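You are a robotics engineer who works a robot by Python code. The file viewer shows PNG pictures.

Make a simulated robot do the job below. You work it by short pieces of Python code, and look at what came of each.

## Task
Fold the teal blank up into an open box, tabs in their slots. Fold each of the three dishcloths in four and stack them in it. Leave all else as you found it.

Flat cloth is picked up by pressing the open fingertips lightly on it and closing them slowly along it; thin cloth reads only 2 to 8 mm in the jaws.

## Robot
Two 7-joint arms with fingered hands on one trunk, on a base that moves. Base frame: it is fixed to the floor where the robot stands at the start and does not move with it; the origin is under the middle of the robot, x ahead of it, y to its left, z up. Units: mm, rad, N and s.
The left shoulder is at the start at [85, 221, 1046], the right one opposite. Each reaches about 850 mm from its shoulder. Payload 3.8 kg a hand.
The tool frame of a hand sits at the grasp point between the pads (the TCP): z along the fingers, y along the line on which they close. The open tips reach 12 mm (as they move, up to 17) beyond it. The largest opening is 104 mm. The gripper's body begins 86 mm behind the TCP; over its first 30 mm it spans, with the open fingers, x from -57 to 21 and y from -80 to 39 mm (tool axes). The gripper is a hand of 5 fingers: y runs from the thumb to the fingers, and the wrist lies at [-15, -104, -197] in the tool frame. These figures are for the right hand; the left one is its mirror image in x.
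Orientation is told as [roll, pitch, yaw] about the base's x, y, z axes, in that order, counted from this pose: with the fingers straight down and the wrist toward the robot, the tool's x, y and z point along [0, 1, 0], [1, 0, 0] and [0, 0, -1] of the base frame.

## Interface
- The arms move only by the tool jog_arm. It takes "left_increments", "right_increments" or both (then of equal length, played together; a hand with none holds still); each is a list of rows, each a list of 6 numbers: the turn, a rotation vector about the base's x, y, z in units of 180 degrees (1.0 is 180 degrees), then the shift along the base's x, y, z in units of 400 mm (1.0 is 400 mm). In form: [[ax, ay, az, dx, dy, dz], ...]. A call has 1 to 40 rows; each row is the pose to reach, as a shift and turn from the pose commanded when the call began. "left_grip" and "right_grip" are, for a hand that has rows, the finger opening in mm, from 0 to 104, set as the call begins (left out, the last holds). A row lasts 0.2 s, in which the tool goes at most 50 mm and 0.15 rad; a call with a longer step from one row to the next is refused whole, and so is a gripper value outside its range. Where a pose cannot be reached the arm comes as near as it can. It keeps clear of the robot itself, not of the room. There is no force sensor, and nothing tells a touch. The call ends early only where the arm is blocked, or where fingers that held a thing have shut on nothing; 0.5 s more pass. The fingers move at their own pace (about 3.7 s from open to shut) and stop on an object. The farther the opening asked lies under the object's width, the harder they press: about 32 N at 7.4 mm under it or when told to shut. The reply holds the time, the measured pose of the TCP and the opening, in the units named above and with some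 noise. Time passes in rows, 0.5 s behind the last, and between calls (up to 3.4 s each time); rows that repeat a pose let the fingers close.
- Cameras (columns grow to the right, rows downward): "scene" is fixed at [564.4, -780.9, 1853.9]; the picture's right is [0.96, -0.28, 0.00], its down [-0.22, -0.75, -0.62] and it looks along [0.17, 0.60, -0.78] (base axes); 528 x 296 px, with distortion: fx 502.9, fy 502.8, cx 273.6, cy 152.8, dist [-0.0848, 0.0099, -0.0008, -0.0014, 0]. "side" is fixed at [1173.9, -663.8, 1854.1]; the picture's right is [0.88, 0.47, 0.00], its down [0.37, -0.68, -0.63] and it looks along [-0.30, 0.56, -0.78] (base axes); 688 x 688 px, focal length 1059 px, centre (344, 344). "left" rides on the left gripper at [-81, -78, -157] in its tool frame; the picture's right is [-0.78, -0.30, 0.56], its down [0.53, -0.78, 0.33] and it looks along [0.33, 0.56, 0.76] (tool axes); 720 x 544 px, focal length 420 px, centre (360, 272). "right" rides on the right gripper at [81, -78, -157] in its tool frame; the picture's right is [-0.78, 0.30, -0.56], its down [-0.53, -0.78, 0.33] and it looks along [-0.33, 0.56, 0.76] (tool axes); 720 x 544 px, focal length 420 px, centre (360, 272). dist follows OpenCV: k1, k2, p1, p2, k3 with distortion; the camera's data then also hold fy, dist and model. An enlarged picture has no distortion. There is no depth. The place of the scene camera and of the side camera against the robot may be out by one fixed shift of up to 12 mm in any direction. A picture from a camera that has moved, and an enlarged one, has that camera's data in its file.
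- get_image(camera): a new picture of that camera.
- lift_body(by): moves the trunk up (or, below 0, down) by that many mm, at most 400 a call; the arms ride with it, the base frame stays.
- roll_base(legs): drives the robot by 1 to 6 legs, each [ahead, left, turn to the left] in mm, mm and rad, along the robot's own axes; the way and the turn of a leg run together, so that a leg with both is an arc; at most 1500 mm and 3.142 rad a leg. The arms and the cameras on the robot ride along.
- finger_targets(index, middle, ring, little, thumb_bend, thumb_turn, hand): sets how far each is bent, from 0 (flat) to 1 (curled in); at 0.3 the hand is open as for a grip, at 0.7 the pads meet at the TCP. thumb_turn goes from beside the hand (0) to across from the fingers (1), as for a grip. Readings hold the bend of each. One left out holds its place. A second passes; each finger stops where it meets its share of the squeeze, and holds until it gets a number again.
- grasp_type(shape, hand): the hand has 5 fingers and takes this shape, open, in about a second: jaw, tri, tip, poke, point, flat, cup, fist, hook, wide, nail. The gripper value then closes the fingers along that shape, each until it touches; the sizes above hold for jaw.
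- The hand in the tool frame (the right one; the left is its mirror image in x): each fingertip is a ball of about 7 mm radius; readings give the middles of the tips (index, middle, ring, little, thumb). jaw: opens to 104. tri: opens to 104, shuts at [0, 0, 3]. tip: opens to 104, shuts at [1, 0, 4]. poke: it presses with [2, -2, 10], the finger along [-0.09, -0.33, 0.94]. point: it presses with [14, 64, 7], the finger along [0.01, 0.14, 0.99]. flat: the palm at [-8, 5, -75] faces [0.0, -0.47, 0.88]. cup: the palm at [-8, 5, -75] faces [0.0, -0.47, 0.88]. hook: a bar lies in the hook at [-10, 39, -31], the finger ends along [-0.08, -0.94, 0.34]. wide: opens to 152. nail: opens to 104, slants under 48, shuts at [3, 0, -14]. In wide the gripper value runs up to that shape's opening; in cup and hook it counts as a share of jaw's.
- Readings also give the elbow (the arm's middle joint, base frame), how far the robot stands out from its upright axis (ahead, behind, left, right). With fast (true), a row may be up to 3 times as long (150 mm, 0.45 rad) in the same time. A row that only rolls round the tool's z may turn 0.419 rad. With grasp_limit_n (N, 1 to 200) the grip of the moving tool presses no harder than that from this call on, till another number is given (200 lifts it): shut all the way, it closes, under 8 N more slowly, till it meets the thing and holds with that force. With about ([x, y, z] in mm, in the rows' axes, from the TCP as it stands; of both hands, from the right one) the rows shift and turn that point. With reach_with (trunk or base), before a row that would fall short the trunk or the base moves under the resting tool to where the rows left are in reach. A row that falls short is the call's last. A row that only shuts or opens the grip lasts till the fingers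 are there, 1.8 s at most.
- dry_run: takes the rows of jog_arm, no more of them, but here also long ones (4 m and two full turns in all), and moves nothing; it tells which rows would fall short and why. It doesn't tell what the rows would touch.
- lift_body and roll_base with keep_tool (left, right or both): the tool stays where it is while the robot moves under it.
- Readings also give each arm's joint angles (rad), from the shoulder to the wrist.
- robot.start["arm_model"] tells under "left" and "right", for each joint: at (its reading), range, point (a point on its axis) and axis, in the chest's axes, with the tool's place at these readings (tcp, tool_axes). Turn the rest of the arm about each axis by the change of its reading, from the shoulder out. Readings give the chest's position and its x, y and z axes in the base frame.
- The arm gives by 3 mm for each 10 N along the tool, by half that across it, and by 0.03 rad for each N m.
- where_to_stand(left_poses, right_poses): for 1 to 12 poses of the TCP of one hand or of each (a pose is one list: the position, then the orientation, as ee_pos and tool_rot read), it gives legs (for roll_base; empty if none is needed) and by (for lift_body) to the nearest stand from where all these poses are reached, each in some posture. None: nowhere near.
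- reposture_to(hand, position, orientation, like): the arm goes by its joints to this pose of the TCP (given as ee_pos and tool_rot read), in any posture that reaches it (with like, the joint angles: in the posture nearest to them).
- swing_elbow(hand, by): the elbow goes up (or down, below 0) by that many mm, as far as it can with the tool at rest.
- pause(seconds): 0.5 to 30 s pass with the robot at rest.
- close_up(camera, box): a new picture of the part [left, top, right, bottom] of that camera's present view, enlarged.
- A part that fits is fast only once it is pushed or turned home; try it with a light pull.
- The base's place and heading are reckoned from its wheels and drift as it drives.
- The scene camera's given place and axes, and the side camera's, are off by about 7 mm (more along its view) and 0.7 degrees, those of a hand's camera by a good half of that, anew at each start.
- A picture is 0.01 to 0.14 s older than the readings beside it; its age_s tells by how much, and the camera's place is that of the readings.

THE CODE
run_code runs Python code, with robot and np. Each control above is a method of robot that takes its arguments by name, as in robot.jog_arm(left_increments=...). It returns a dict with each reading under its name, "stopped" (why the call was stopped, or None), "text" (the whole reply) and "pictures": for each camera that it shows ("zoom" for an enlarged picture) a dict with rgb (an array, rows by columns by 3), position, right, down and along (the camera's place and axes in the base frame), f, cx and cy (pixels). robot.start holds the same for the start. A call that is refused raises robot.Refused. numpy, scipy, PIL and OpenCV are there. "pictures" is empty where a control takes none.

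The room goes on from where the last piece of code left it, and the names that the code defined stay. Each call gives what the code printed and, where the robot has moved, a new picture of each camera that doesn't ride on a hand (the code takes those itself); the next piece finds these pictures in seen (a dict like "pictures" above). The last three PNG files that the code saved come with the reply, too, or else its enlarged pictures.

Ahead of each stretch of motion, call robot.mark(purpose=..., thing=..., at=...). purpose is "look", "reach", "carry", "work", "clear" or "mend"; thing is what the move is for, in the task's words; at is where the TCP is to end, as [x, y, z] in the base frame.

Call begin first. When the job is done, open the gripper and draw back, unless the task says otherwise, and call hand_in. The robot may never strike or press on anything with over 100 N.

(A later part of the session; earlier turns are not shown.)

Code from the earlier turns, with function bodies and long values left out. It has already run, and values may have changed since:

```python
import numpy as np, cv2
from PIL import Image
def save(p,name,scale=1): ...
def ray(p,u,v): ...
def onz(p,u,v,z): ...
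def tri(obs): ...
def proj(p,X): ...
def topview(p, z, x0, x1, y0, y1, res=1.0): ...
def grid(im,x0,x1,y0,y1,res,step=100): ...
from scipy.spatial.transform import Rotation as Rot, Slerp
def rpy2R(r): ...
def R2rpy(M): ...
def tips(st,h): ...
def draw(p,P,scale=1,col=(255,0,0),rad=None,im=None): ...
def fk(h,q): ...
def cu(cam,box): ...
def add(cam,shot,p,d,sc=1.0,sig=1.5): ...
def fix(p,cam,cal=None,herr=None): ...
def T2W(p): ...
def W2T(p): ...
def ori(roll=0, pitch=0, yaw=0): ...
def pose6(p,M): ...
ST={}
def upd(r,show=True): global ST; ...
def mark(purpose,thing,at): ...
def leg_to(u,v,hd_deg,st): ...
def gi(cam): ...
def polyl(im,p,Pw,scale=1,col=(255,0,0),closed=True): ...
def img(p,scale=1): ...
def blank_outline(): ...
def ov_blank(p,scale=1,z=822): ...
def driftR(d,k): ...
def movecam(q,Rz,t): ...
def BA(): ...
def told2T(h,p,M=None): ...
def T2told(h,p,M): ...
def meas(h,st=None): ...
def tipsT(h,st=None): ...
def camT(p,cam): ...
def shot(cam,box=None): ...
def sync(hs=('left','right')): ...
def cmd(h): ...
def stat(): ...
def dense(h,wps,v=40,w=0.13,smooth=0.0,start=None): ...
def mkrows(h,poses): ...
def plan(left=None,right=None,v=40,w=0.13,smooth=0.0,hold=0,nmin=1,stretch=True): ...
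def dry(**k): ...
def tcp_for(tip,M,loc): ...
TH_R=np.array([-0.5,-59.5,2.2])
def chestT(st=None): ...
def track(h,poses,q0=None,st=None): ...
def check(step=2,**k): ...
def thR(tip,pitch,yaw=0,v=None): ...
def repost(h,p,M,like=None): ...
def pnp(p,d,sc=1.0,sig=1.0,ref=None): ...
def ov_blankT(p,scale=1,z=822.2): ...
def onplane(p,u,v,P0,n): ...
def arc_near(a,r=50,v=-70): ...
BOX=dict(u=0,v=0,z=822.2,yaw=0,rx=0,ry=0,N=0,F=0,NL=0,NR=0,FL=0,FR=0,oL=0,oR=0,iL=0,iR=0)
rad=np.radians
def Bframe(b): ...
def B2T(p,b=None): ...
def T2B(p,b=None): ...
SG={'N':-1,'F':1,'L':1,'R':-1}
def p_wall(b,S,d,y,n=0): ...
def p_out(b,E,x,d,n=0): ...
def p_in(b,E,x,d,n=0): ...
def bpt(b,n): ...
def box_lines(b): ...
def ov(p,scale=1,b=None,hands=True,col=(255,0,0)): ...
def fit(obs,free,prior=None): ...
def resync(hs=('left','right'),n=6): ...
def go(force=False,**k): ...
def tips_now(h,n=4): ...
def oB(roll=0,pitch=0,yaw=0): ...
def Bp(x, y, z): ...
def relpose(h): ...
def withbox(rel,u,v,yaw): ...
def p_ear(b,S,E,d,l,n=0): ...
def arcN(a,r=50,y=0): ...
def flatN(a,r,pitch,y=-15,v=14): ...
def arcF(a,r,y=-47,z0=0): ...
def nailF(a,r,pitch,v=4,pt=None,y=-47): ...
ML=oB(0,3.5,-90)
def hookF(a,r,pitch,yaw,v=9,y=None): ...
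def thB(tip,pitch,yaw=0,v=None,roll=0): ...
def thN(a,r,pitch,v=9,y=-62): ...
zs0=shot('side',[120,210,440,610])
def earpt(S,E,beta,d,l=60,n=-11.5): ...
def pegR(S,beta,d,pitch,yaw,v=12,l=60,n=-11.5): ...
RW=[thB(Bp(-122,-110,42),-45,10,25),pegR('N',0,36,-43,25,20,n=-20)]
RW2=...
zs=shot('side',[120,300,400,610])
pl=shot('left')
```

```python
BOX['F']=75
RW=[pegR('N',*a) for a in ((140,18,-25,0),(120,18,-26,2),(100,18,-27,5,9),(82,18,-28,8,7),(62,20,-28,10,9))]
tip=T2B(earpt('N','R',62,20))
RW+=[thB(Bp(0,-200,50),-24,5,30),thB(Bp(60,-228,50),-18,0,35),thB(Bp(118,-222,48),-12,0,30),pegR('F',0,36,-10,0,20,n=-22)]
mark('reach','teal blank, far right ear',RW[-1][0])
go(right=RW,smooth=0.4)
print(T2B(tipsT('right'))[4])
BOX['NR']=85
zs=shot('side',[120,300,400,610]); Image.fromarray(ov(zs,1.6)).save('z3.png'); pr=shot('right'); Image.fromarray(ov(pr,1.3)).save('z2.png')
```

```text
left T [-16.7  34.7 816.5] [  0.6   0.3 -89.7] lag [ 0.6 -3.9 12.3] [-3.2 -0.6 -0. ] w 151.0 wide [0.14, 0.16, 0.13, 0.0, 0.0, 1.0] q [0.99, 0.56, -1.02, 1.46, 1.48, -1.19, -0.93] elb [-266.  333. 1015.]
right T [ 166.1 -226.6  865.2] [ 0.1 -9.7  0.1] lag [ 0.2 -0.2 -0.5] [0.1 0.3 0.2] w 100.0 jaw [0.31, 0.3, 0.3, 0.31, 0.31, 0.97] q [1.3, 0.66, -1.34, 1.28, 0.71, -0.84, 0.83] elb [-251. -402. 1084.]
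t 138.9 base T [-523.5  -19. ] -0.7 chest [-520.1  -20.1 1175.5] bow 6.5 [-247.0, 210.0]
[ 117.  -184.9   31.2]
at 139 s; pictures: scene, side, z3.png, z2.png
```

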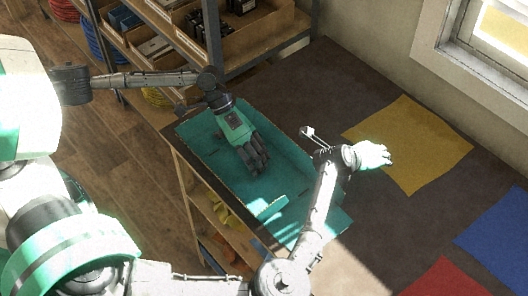

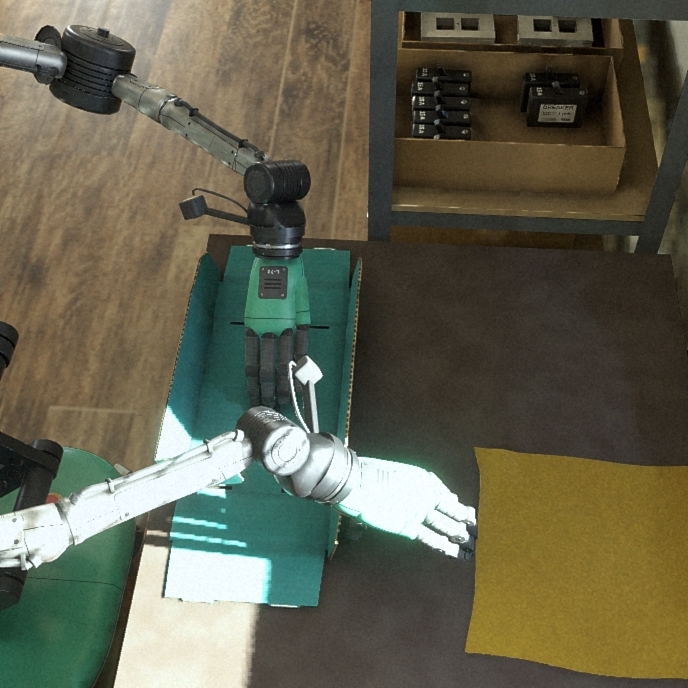

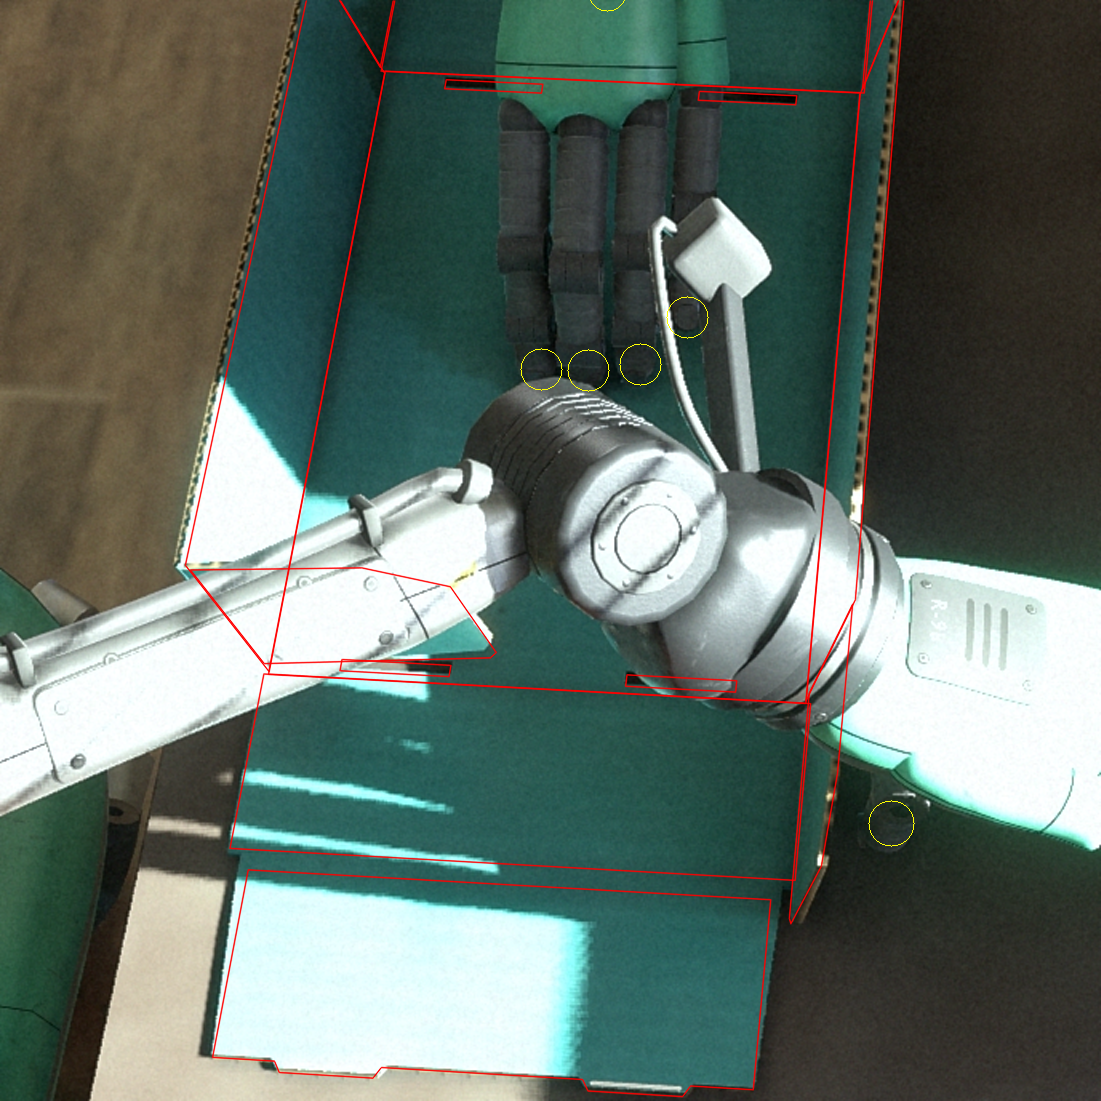

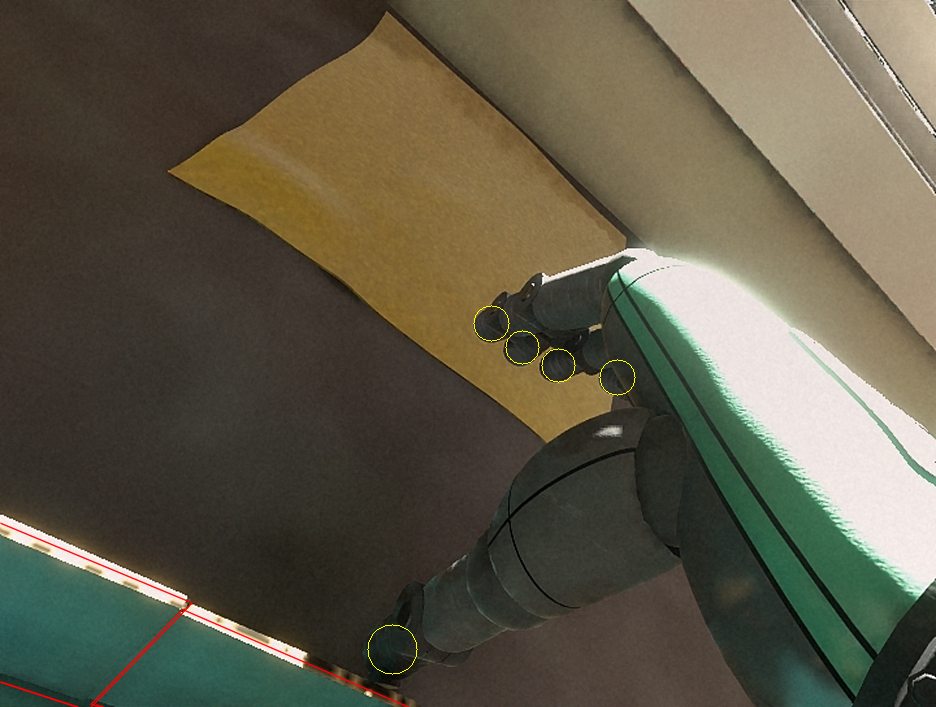

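```python
RW2=[pegR('F',*a) for a in ((10,35,-10,0),(30,34,-10,0),(50,32,-10,0),(70,30,-10,0),(90,28,-10,0),(110,25,-11,0),(130,22,-12,0),(145,20,-13,0),(161,18,-14,0))]
mark('work','teal blank, far right ear',RW2[-1][0])
go(right=RW2,smooth=0.4)
BOX['FR']=160
zs0=shot('side',[120,300,400,610]); im0=ov(zs0,1.3)
RW=[pegR('F',*a) for a in ((140,18,-13,0),(120,18,-12,0),(100,18,-11,0,9),(82,18,-10,0,7),(62,20,-10,0,9))]
RW+=[thB(Bp(25,-195,60),-10,5,25),thB(Bp(-20,-215,95),-10,15,35)]
mark('clear','teal blank, far right ear',RW[-1][0])
go(right=RW,smooth=0.4)
BOX['FR']=84
zs=shot('side',[120,300,400,610]); Image.fromarray(ov(zs,1.6)).save('z3.png'); Image.fromarray(im0).save('z1.png'); pl=shot('left'); Image.fromarray(ov(pl,1.3)).save('z2.png')
```

```text
left T [-17.1  34.9 816.4] [  0.6   0.3 -89.7] lag [ 0.1 -3.6 12.2] [-3.2 -0.6 -0. ] w 151.0 wide [0.14, 0.16, 0.13, 0.0, 0.0, 1.0] q [0.99, 0.56, -1.02, 1.46, 1.48, -1.2, -0.93] elb [-265.  333. 1014.]
right T [ 109.7 -112.9  865.9] [  0.  -13.9   0.1] lag [-0.   0.5 -0. ] [-0.   0.1  0.2] w 93.5 jaw [0.31, 0.3, 0.3, 0.31, 0.38, 0.97] q [1.24, 0.58, -1.36, 1.57, 0.39, -1.07, 1.18] elb [-245. -380. 1062.]
t 142.5 base T [-523.5  -19. ] -0.7 chest [-519.9  -20.1 1174.4] bow 6.6 [-247.0, 210.0]
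left T [-17.2  34.5 816.4] [  0.6   0.3 -89.7] lag [ 0.  -4.1 12.2] [-3.2 -0.6 -0. ] w 151.0 wide [0.14, 0.16, 0.13, 0.0, 0.0, 1.0] q [0.99, 0.56, -1.02, 1.46, 1.48, -1.2, -0.93] elb [-265.  333. 1014.]
right T [  26.9 -241.2  929.7] [  0.1 -10.1  14.8] lag [0.3 0.  0. ] [ 0.1 -0.1 -0.1] w 95.8 jaw [0.31, 0.3, 0.3, 0.31, 0.34, 0.97] q [1.31, 1.18, -1.32, 1.97, 0.9, -0.84, 0.71] elb [-352. -501. 1125.]
t 146.1 base T [-523.5  -19. ] -0.7 chest [-519.9  -20.1 1174.5] bow 6.6 [-247.0, 210.0]
at 148 s; pictures: scene, side, z3.png, z1.png, z2.png
```

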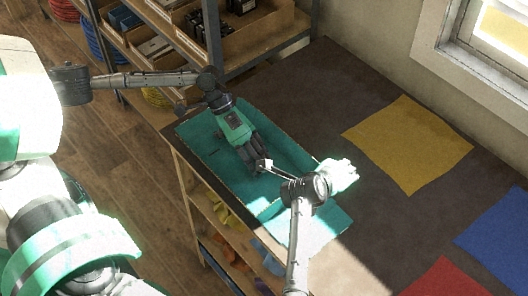

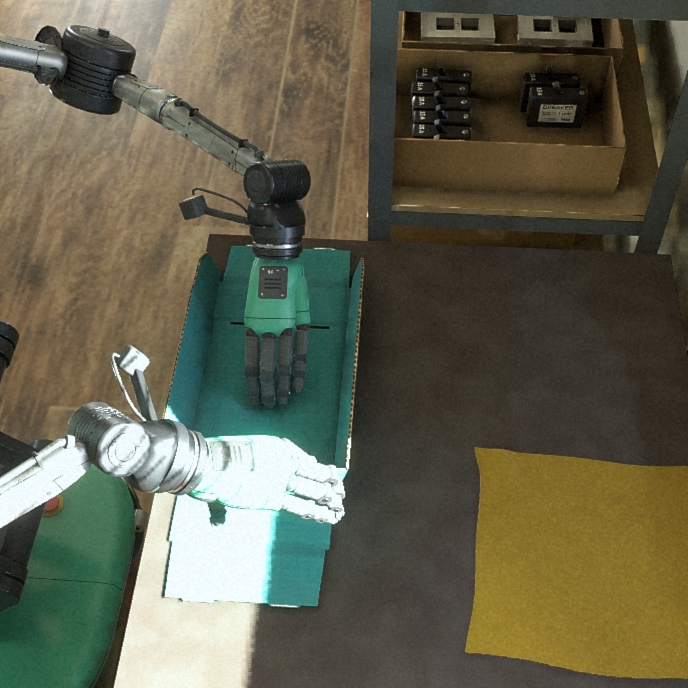

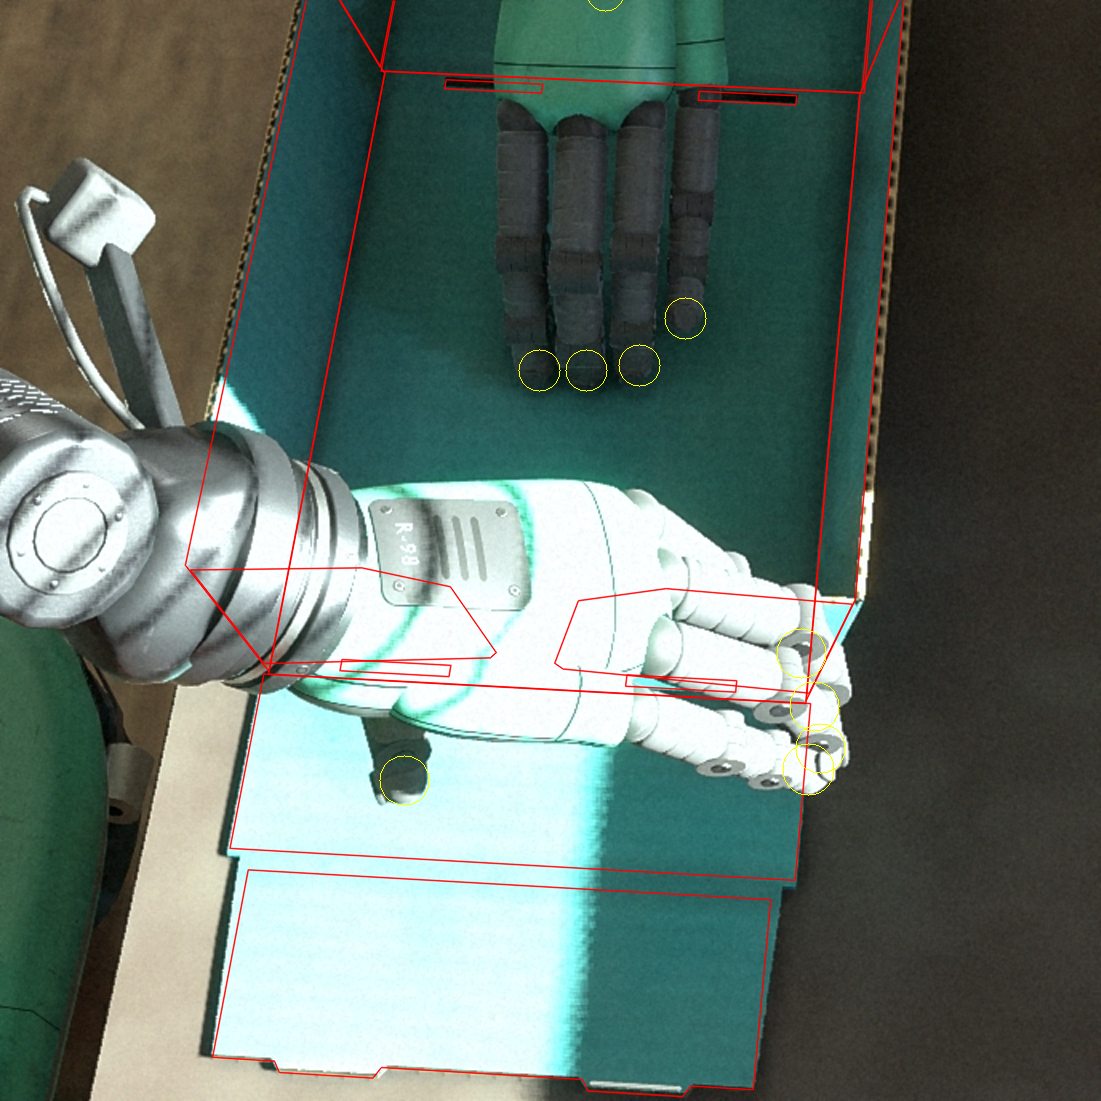

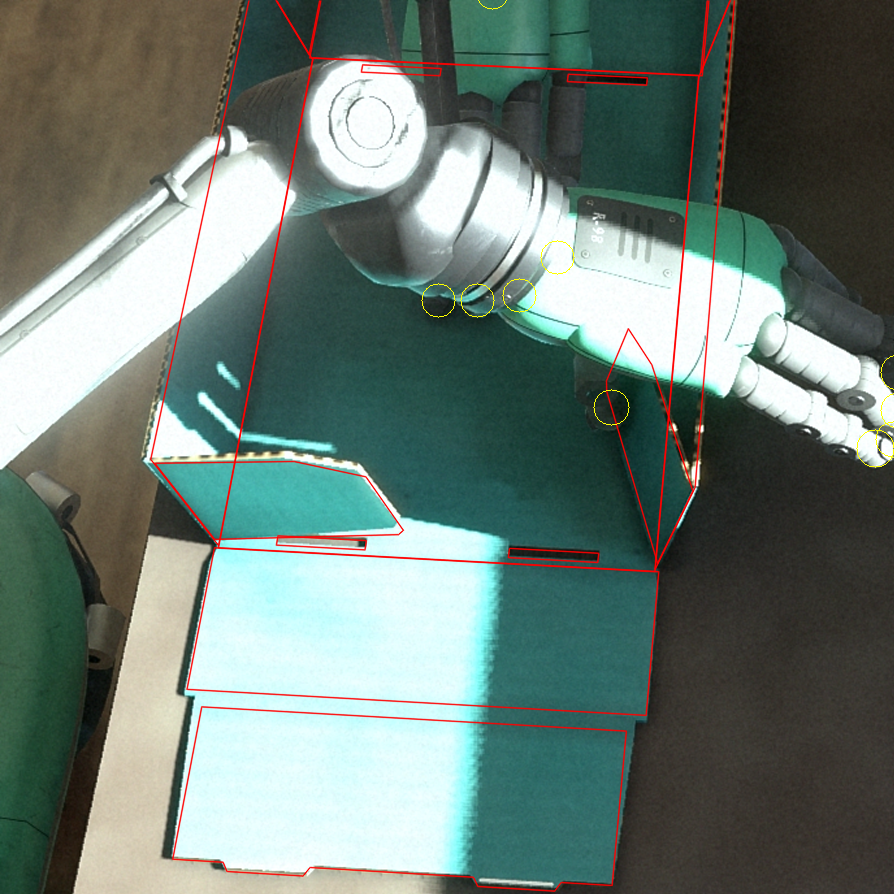

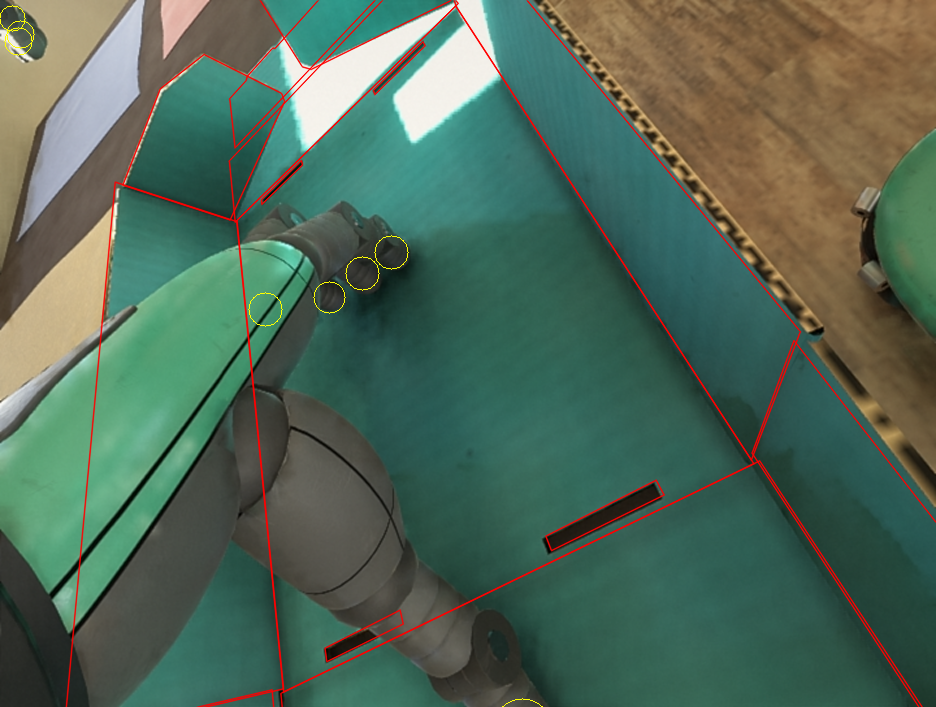

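```python
BOX.update(N=72,F=74,NR=85,FR=85)
def rot_about(pose,c,deg,shift=(0,0,0)):
    Rz=Rot.from_euler('z',rad(deg)).as_matrix(); return (Rz@(pose[0]-c)+c+np.array(shift,float),Rz@pose[1])
pc=cmd('left'); c=tipsT('left')[4]
TH50=np.array([0.3,-32.1,2.9])
M1=ori(0,-52,40)
mark('work','teal blank',rot_about(pc,c,-11)[0])
go(left=[(*rot_about(pc,c,-5.5,(0,0,3)),6),(*rot_about(pc,c,-11.5,(0,0,3)),6)],right=[(tcp_for([-130,-320,915],ori(0,-25,35),TH50),ori(0,-25,35)),(tcp_for([-180,-325,850],M1,TH50),M1,25)],rg=50,smooth=0.7,w=0.1)
zs=shot('side',[100,230,400,630]); 
BOX.update(u=-33,v=-38,yaw=-9)
Image.fromarray(ov(zs,1.6)).save('z3.png'); pr=shot('right'); Image.fromarray(ov(pr,1.3)).save('z2.png')
```

```text
left T [-30.4  36.9 818.1] [  0.7   0.8 -99.9] lag [ 2.7 -3.1 10.9] [-2.8 -0.2  1.3] w 150.8 wide [0.14, 0.17, 0.13, 0.0, 0.0, 1.0] q [1.0, 0.55, -1.02, 1.44, 1.53, -1.29, -1.09] elb [-263.  329. 1017.]
right T [-165.2 -313.9  875.9] [  0.3 -51.8  39.8] lag [ 1.3  0.  -1.2] [0.  0.3 0. ] w 49.8 jaw [0.51, 0.51, 0.51, 0.5, 0.51, 1.0] q [0.17, 1.77, -1.1, 2.04, 1.0, 1.0, 0.09] elb [-472. -533. 1202.]
t 151.6 base T [-523.5  -18.9] -0.7 chest [-518.9  -19.9 1175.4] bow 6.6 [-247.0, 210.0]
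at 152 s; pictures: scene, side, z3.png, z2.png
```

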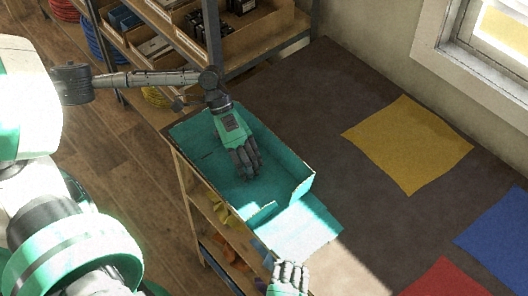

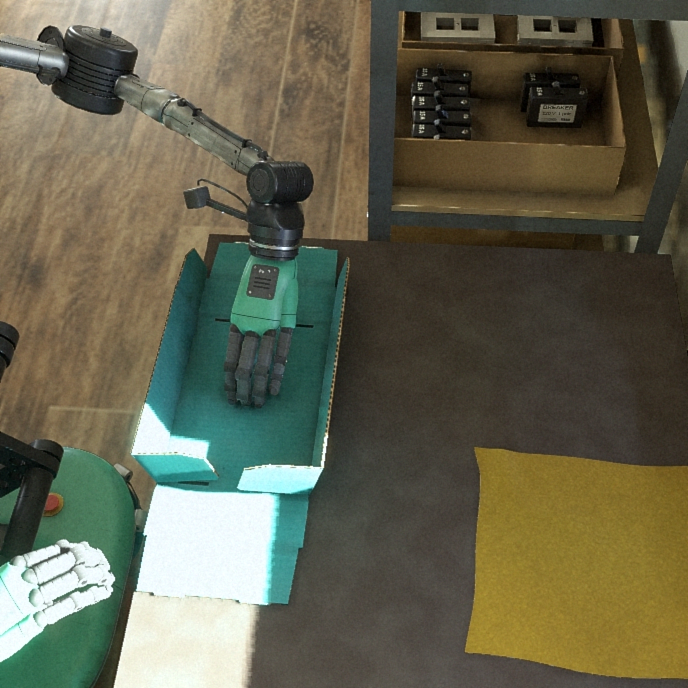

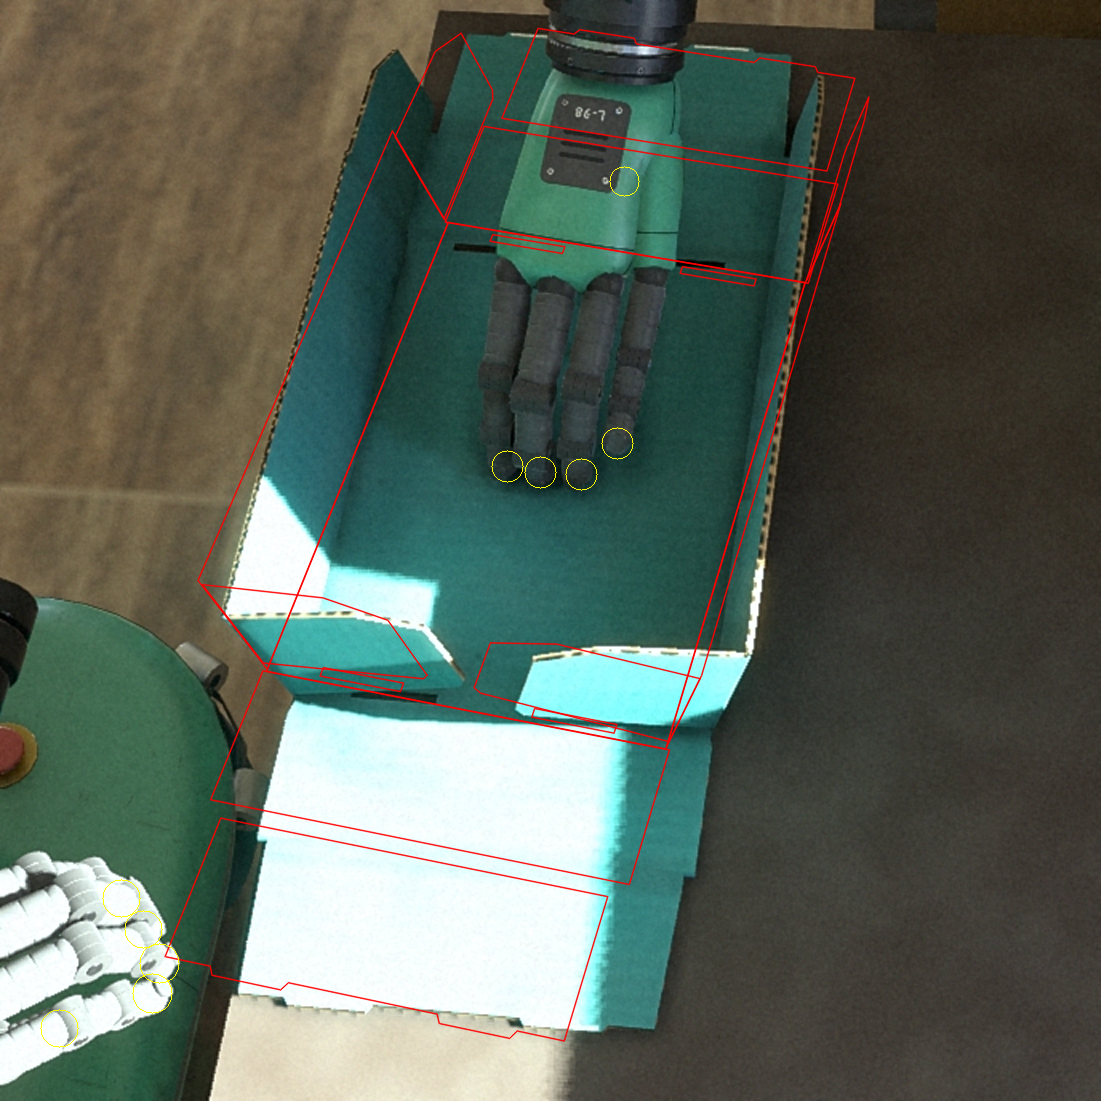

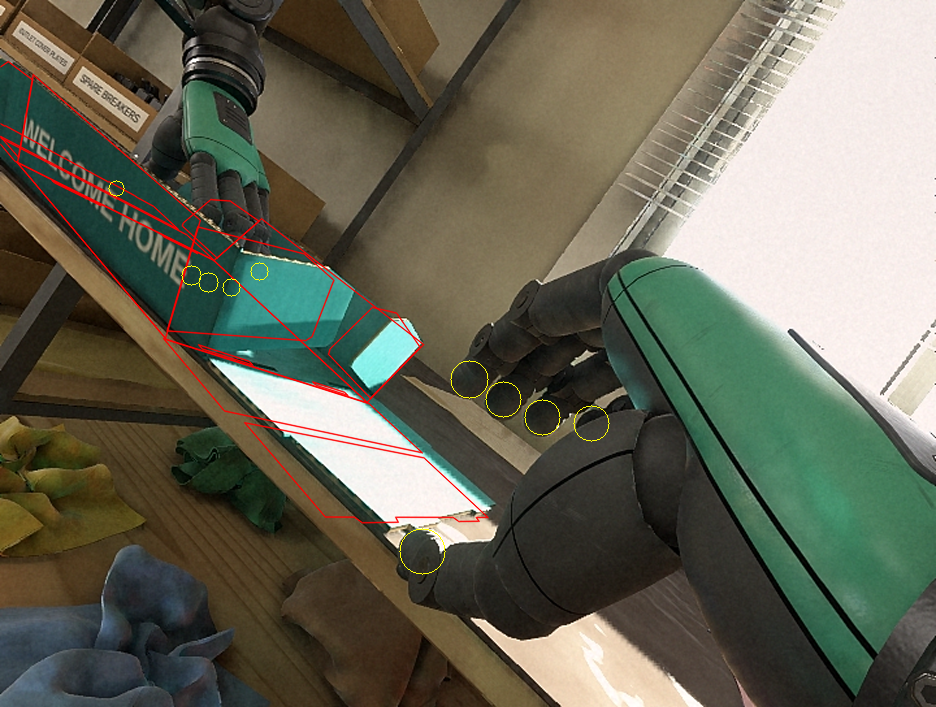

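```python
BOX.update(u=-30,v=-40,yaw=-2)
fit([(zs,1.6,dict(slotNR=(394,697),innerFL=(791,55),innerNL=(468,35),innerFR=(655,1028),innerNR=(239,992),outerNR=(257,839),outerFR=(694,876),earANL=(395,50),earAFL=(820,76),wallNR=(226,614),wallFR=(752,652),earANR=(426,625),earAFR=(535,657),earBFR=(517,709),slotOFL=(724,265),slotONL=(454,247)))],['u','v','yaw','N','F','NR','FR','NL','FL'])
print(B2T(bpt(BOX,'innerNR')),T2B(tipsT('left')))
pc=cmd('left'); c=tipsT('left')[4]
mark('work','teal blank',pc[0]+[-28,0,0])
go(left=[(*rot_about(pc,c,0,(-27,0,0)),6)])
zs=shot('side',[100,230,400,630]); BOX['u']-=26
Image.fromarray(ov(zs,1.6)).save('z3.png'); pr=shot('right'); Image.fromarray(ov(pr,1.3)).save('z2.png')
```

```text
{'u': -33.0, 'v': -38.4, 'yaw': -1.6, 'N': 71.3, 'F': 72.8, 'NR': 86.8, 'FR': 79.4, 'NL': -1.4, 'FL': -0.8} rms 0.56 []
[-121.  -294.2  822.2] [[-16.9  -6.7   7.9]
 [ -1.9  -8.4   7.8]
 [ 16.7 -10.4  11.7]
 [ 33.3  -7.8  32.4]
 [ 12.1 158.   12.9]]
left T [-57.3  37.1 816.7] [   0.7    0.9 -100. ] lag [ 2.8 -2.9  9.5] [-2.7 -0.2  1.2] w 151.0 wide [0.14, 0.15, 0.13, 0.0, 0.0, 1.0] q [0.95, 0.61, -1.03, 1.57, 1.51, -1.26, -1.03] elb [-276.  346. 1013.]
right T [-164.9 -314.1  875.9] [  0.2 -51.9  39.8] lag [ 1.5 -0.1 -1.2] [ 0.   0.1 -0.1] w 49.8 jaw [0.51, 0.51, 0.51, 0.5, 0.51, 1.0] q [0.17, 1.76, -1.1, 2.04, 1.0, 1.0, 0.09] elb [-472. -533. 1202.]
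t 153.1 base T [-523.5  -19. ] -0.7 chest [-518.8  -20.2 1175.4] bow 6.6 [-247.0, 210.0]
at 153 s; pictures: scene, side, z3.png, z2.png
```

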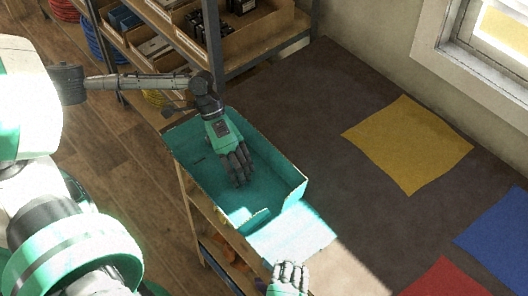

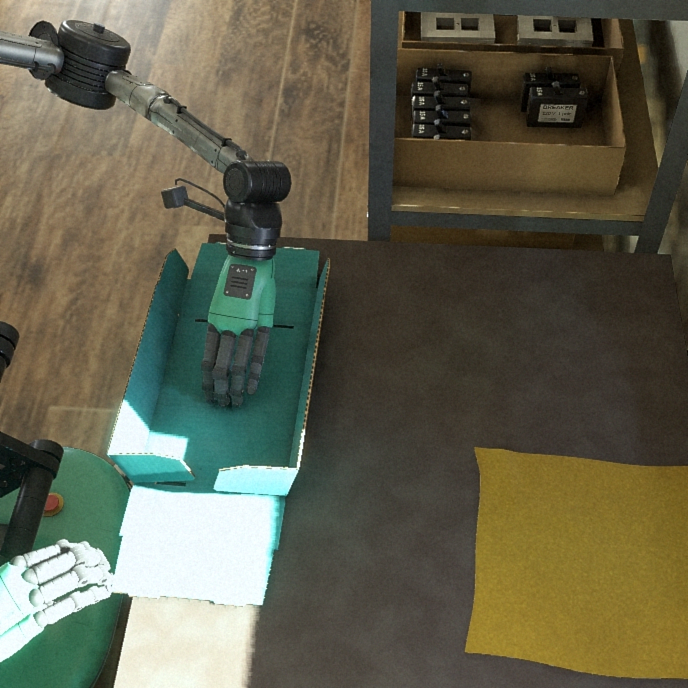

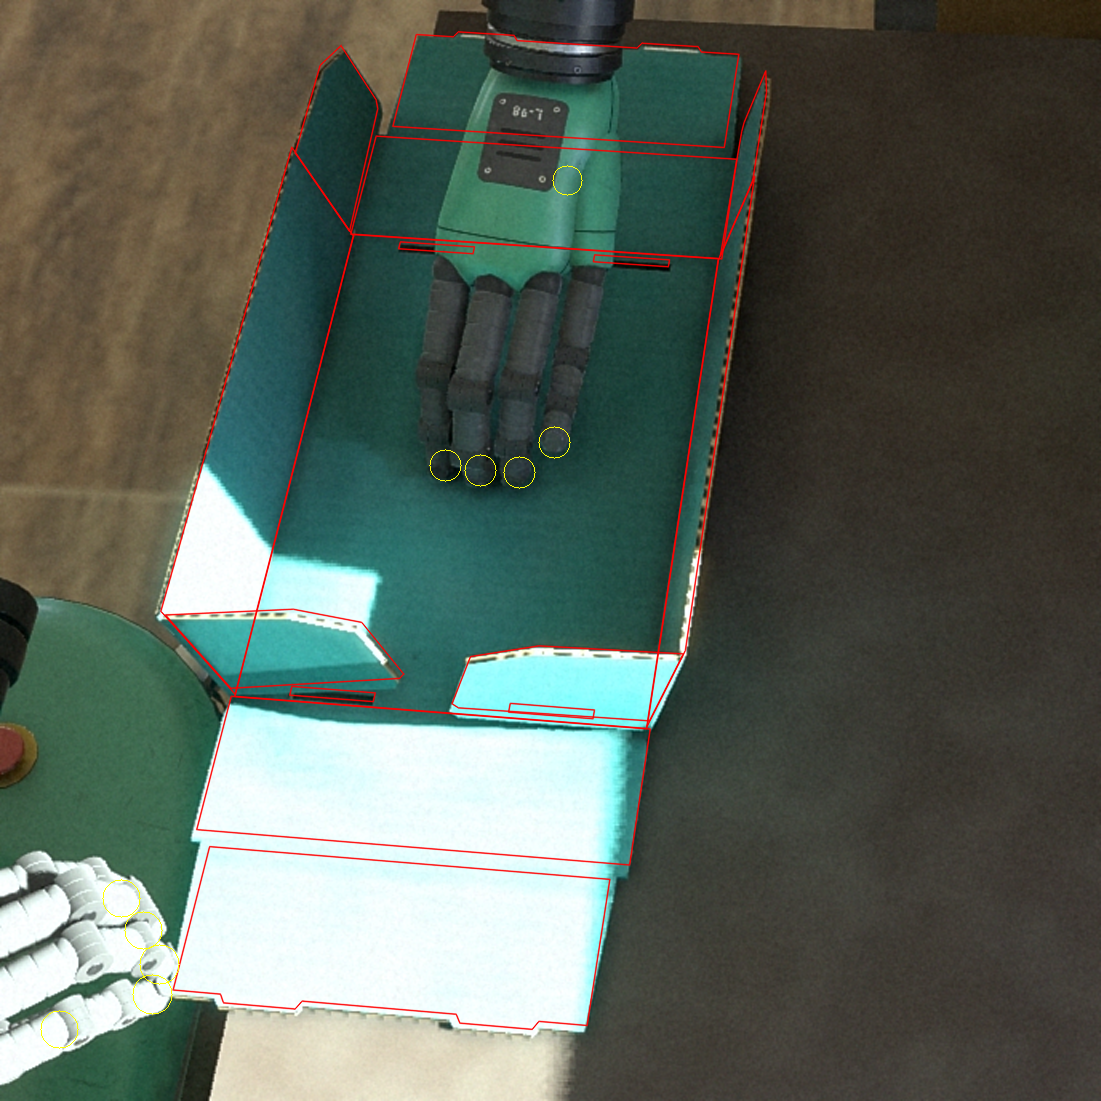

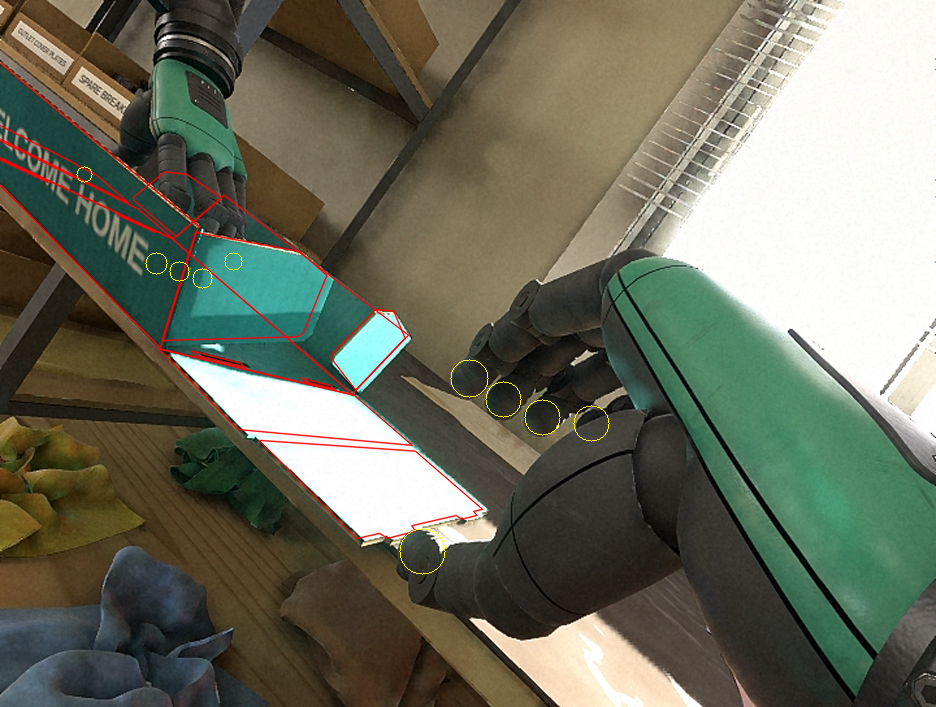

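```python
fit([(zs,1.6,dict(slotNR=(333,698),innerFL=(739,56),innerNL=(416,36),innerFR=(585,1029),innerNR=(171,993),outerNR=(192,839),outerFR=(627,876),earANL=(342,48),earAFL=(766,75),wallNR=(162,615),wallFR=(686,654),earANR=(361,626),earAFR=(468,658),earBFR=(450,711),slotOFL=(669,266),slotONL=(399,249)))],['u','v','yaw','N','F','NR','FR'])
def arcE(E,a,r,x): return Bp(x,SG[E]*(126.5+r*np.cos(rad(a))),r*np.sin(rad(a)))
def t50(tip,pitch,yaw,v=None): M=oB(0,pitch,yaw); return (tcp_for(tip,M,TH50),M)+((v,) if v else ())
S1a=[t50(Bp(-112,-274,-20),-52,42,20),t50(Bp(-77,-247,-21),-52,42,12)]
S1b=[t50(arcE('R',0,120,-76),-52,42,8),t50(arcE('R',10,118,-70),-52,45,10),t50(arcE('R',22,116,-55),-51,54,14),t50(arcE('R',36,115,-38),-50,65,16),t50(arcE('R',50,114,-24),-48,75,16),t50(arcE('R',64,114,-15),-46,83,16),t50(arcE('R',78,114,-12),-44,88,14)]
check(right=S1a+S1b,smooth=0.4,step=3); r=dry(right=S1a+S1b,smooth=0.4)
```

```text
{'u': -58.8, 'v': -40.3, 'yaw': -1.7, 'N': 71.8, 'F': 72.8, 'NR': 87.0, 'FR': 79.2} rms 0.45 []
right
  0 [-166. -308.  858.] [0.15, 1.7, -1.11, 2.0, 0.98, 0.99, 0.06] err 0.0 elb [-474. -532. 1182.] d 387
  3 [-151. -289.  829.] [0.17, 1.55, -1.09, 1.92, 0.93, 0.92, 0.05] err 0.0 elb [-471. -531. 1141.] d 405
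  6 [-129. -274.  834.] [0.21, 1.51, -1.06, 1.93, 0.93, 0.83, 0.06] err 0.0 elb [-468. -529. 1129.] d 403
  9 [-126. -271.  860.] [0.23, 1.57, -1.04, 1.99, 0.93, 0.81, 0.1] err 0.0 elb [-469. -531. 1148.] d 389
  12 [-110. -259.  891.] [0.31, 1.57, -0.95, 1.95, 0.61, 0.76, 0.47] err 0.0 elb [-465. -531. 1150.] d 399
  15 [ -90. -233.  925.] [0.54, 1.42, -0.92, 1.81, 0.04, 0.84, 1.05] err 0.0 elb [-443. -525. 1118.] d 429
  18 [ -76. -196.  950.] [0.8, 1.24, -0.97, 1.7, -0.31, 1.01, 1.4] err 0.0 elb [-398. -508. 1089.] d 455
  20 [ -74. -169.  958.] [0.9, 1.16, -1.01, 1.68, -0.41, 1.04, 1.5] err 0.0 elb [-376. -497. 1082.] d 458
21 rows: every row is in reach
right fingertips at the last pose, as now bent (base frame): [[709.0, -178.0, 980.0], [725.0, -172.0, 980.0], [741.0, -168.0, 983.0], [757.0, -170.0, 993.0], [731.0, -220.0, 936.0]]
at 153 s; pictures: scene, side
```

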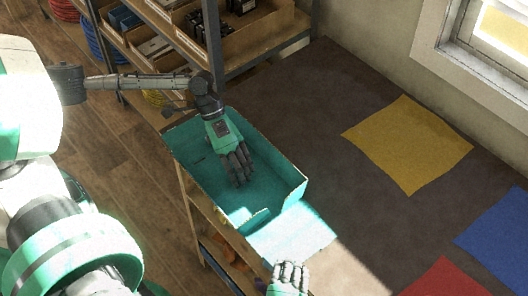

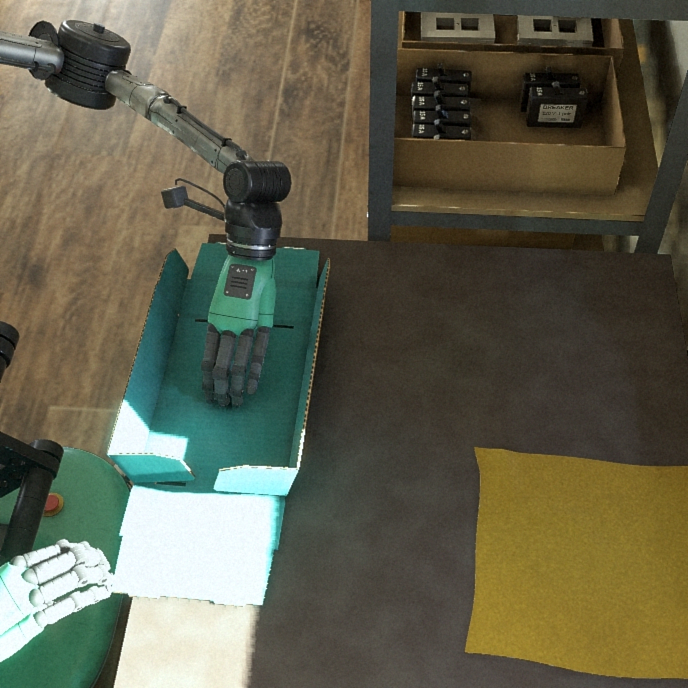

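```python
pc=cmd('left'); c=pc[0]+pc[1]@[2,83,-14]; Rx=Rot.from_rotvec(pc[1][:,0]*rad(3.5)).as_matrix()
cand=[(Rq@(pc[0]-c)+c,Rq@pc[1]) for Rq in (Rx,Rx.T)]; LH=min(cand,key=lambda x:x[0][2])
mark('reach','teal blank, right end flap',S1a[-1][0])
go(left=[(*LH,2)],right=S1a,smooth=0.4)
pr0=shot('right'); Image.fromarray(ov(pr0,1.3)).save('z1.png')
mark('work','teal blank, right end flap',S1b[-1][0])
go(right=S1b[:4],smooth=0.4)
print(T2B(tipsT('right'))[4],T2B(tipsT('left')))
BOX['oR']=36;BOX['iR']=10
zs=shot('side',[80,260,380,630]);Image.fromarray(ov(zs,1.6)).save('z3.png'); pr=shot('right'); Image.fromarray(ov(pr,1.3)).save('z2.png')
```

```text
left T [-59.8  36.2 814.1] [   0.4   -1.5 -100.9] lag [ 0.4 -3.2 12. ] [-1.5 -0.1  0.3] w 151.0 wide [0.14, 0.16, 0.13, 0.0, 0.0, 1.0] q [0.93, 0.61, -1.01, 1.55, 1.56, -1.26, -1.08] elb [-279.  346. 1009.]
right T [-130.3 -274.1  828.6] [  0.2 -52.   40.2] lag [-0.5 -0.3  0.3] [0.1 0.1 0.1] w 49.8 jaw [0.51, 0.51, 0.51, 0.5, 0.51, 1.0] q [0.2, 1.49, -1.05, 1.91, 0.92, 0.83, 0.08] elb [-466. -531. 1124.]
t 155.7 base T [-523.5  -19. ] -0.7 chest [-519.9  -20.3 1175.5] bow 6.5 [-247.0, 210.0]
left T [-59.8  36.5 814.3] [   0.7   -1.3 -101.1] lag [ 0.4 -2.9 12.2] [-1.4 -0.4  0.1] w 151.0 wide [0.14, 0.16, 0.13, 0.0, 0.0, 1.0] q [0.93, 0.61, -1.01, 1.56, 1.55, -1.26, -1.08] elb [-279.  346. 1010.]
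right T [ -95.8 -243.   916.4] [ -0.3 -49.9  63.7] lag [-0.8 -0.7  0.2] [-0.2 -0.1  0.2] w 50.5 jaw [0.51, 0.51, 0.51, 0.5, 0.51, 1.0] q [0.43, 1.46, -0.86, 1.84, 0.16, 0.81, 0.93] elb [-450. -530. 1127.]
t 158.0 base T [-523.5  -19. ] -0.7 chest [-520.1  -20.5 1175.5] bow 6.5 [-247.0, 210.0]
[ -38.2 -221.    67.4] [[-22.1  -4.4   7.2]
 [ -5.9  -6.7   6.1]
 [ 11.4  -8.6  10.9]
 [ 28.2  -5.6  31.4]
 [ 10.4 159.8   6. ]]
at 158 s; pictures: scene, side, z1.png, z3.png, z2.png
```

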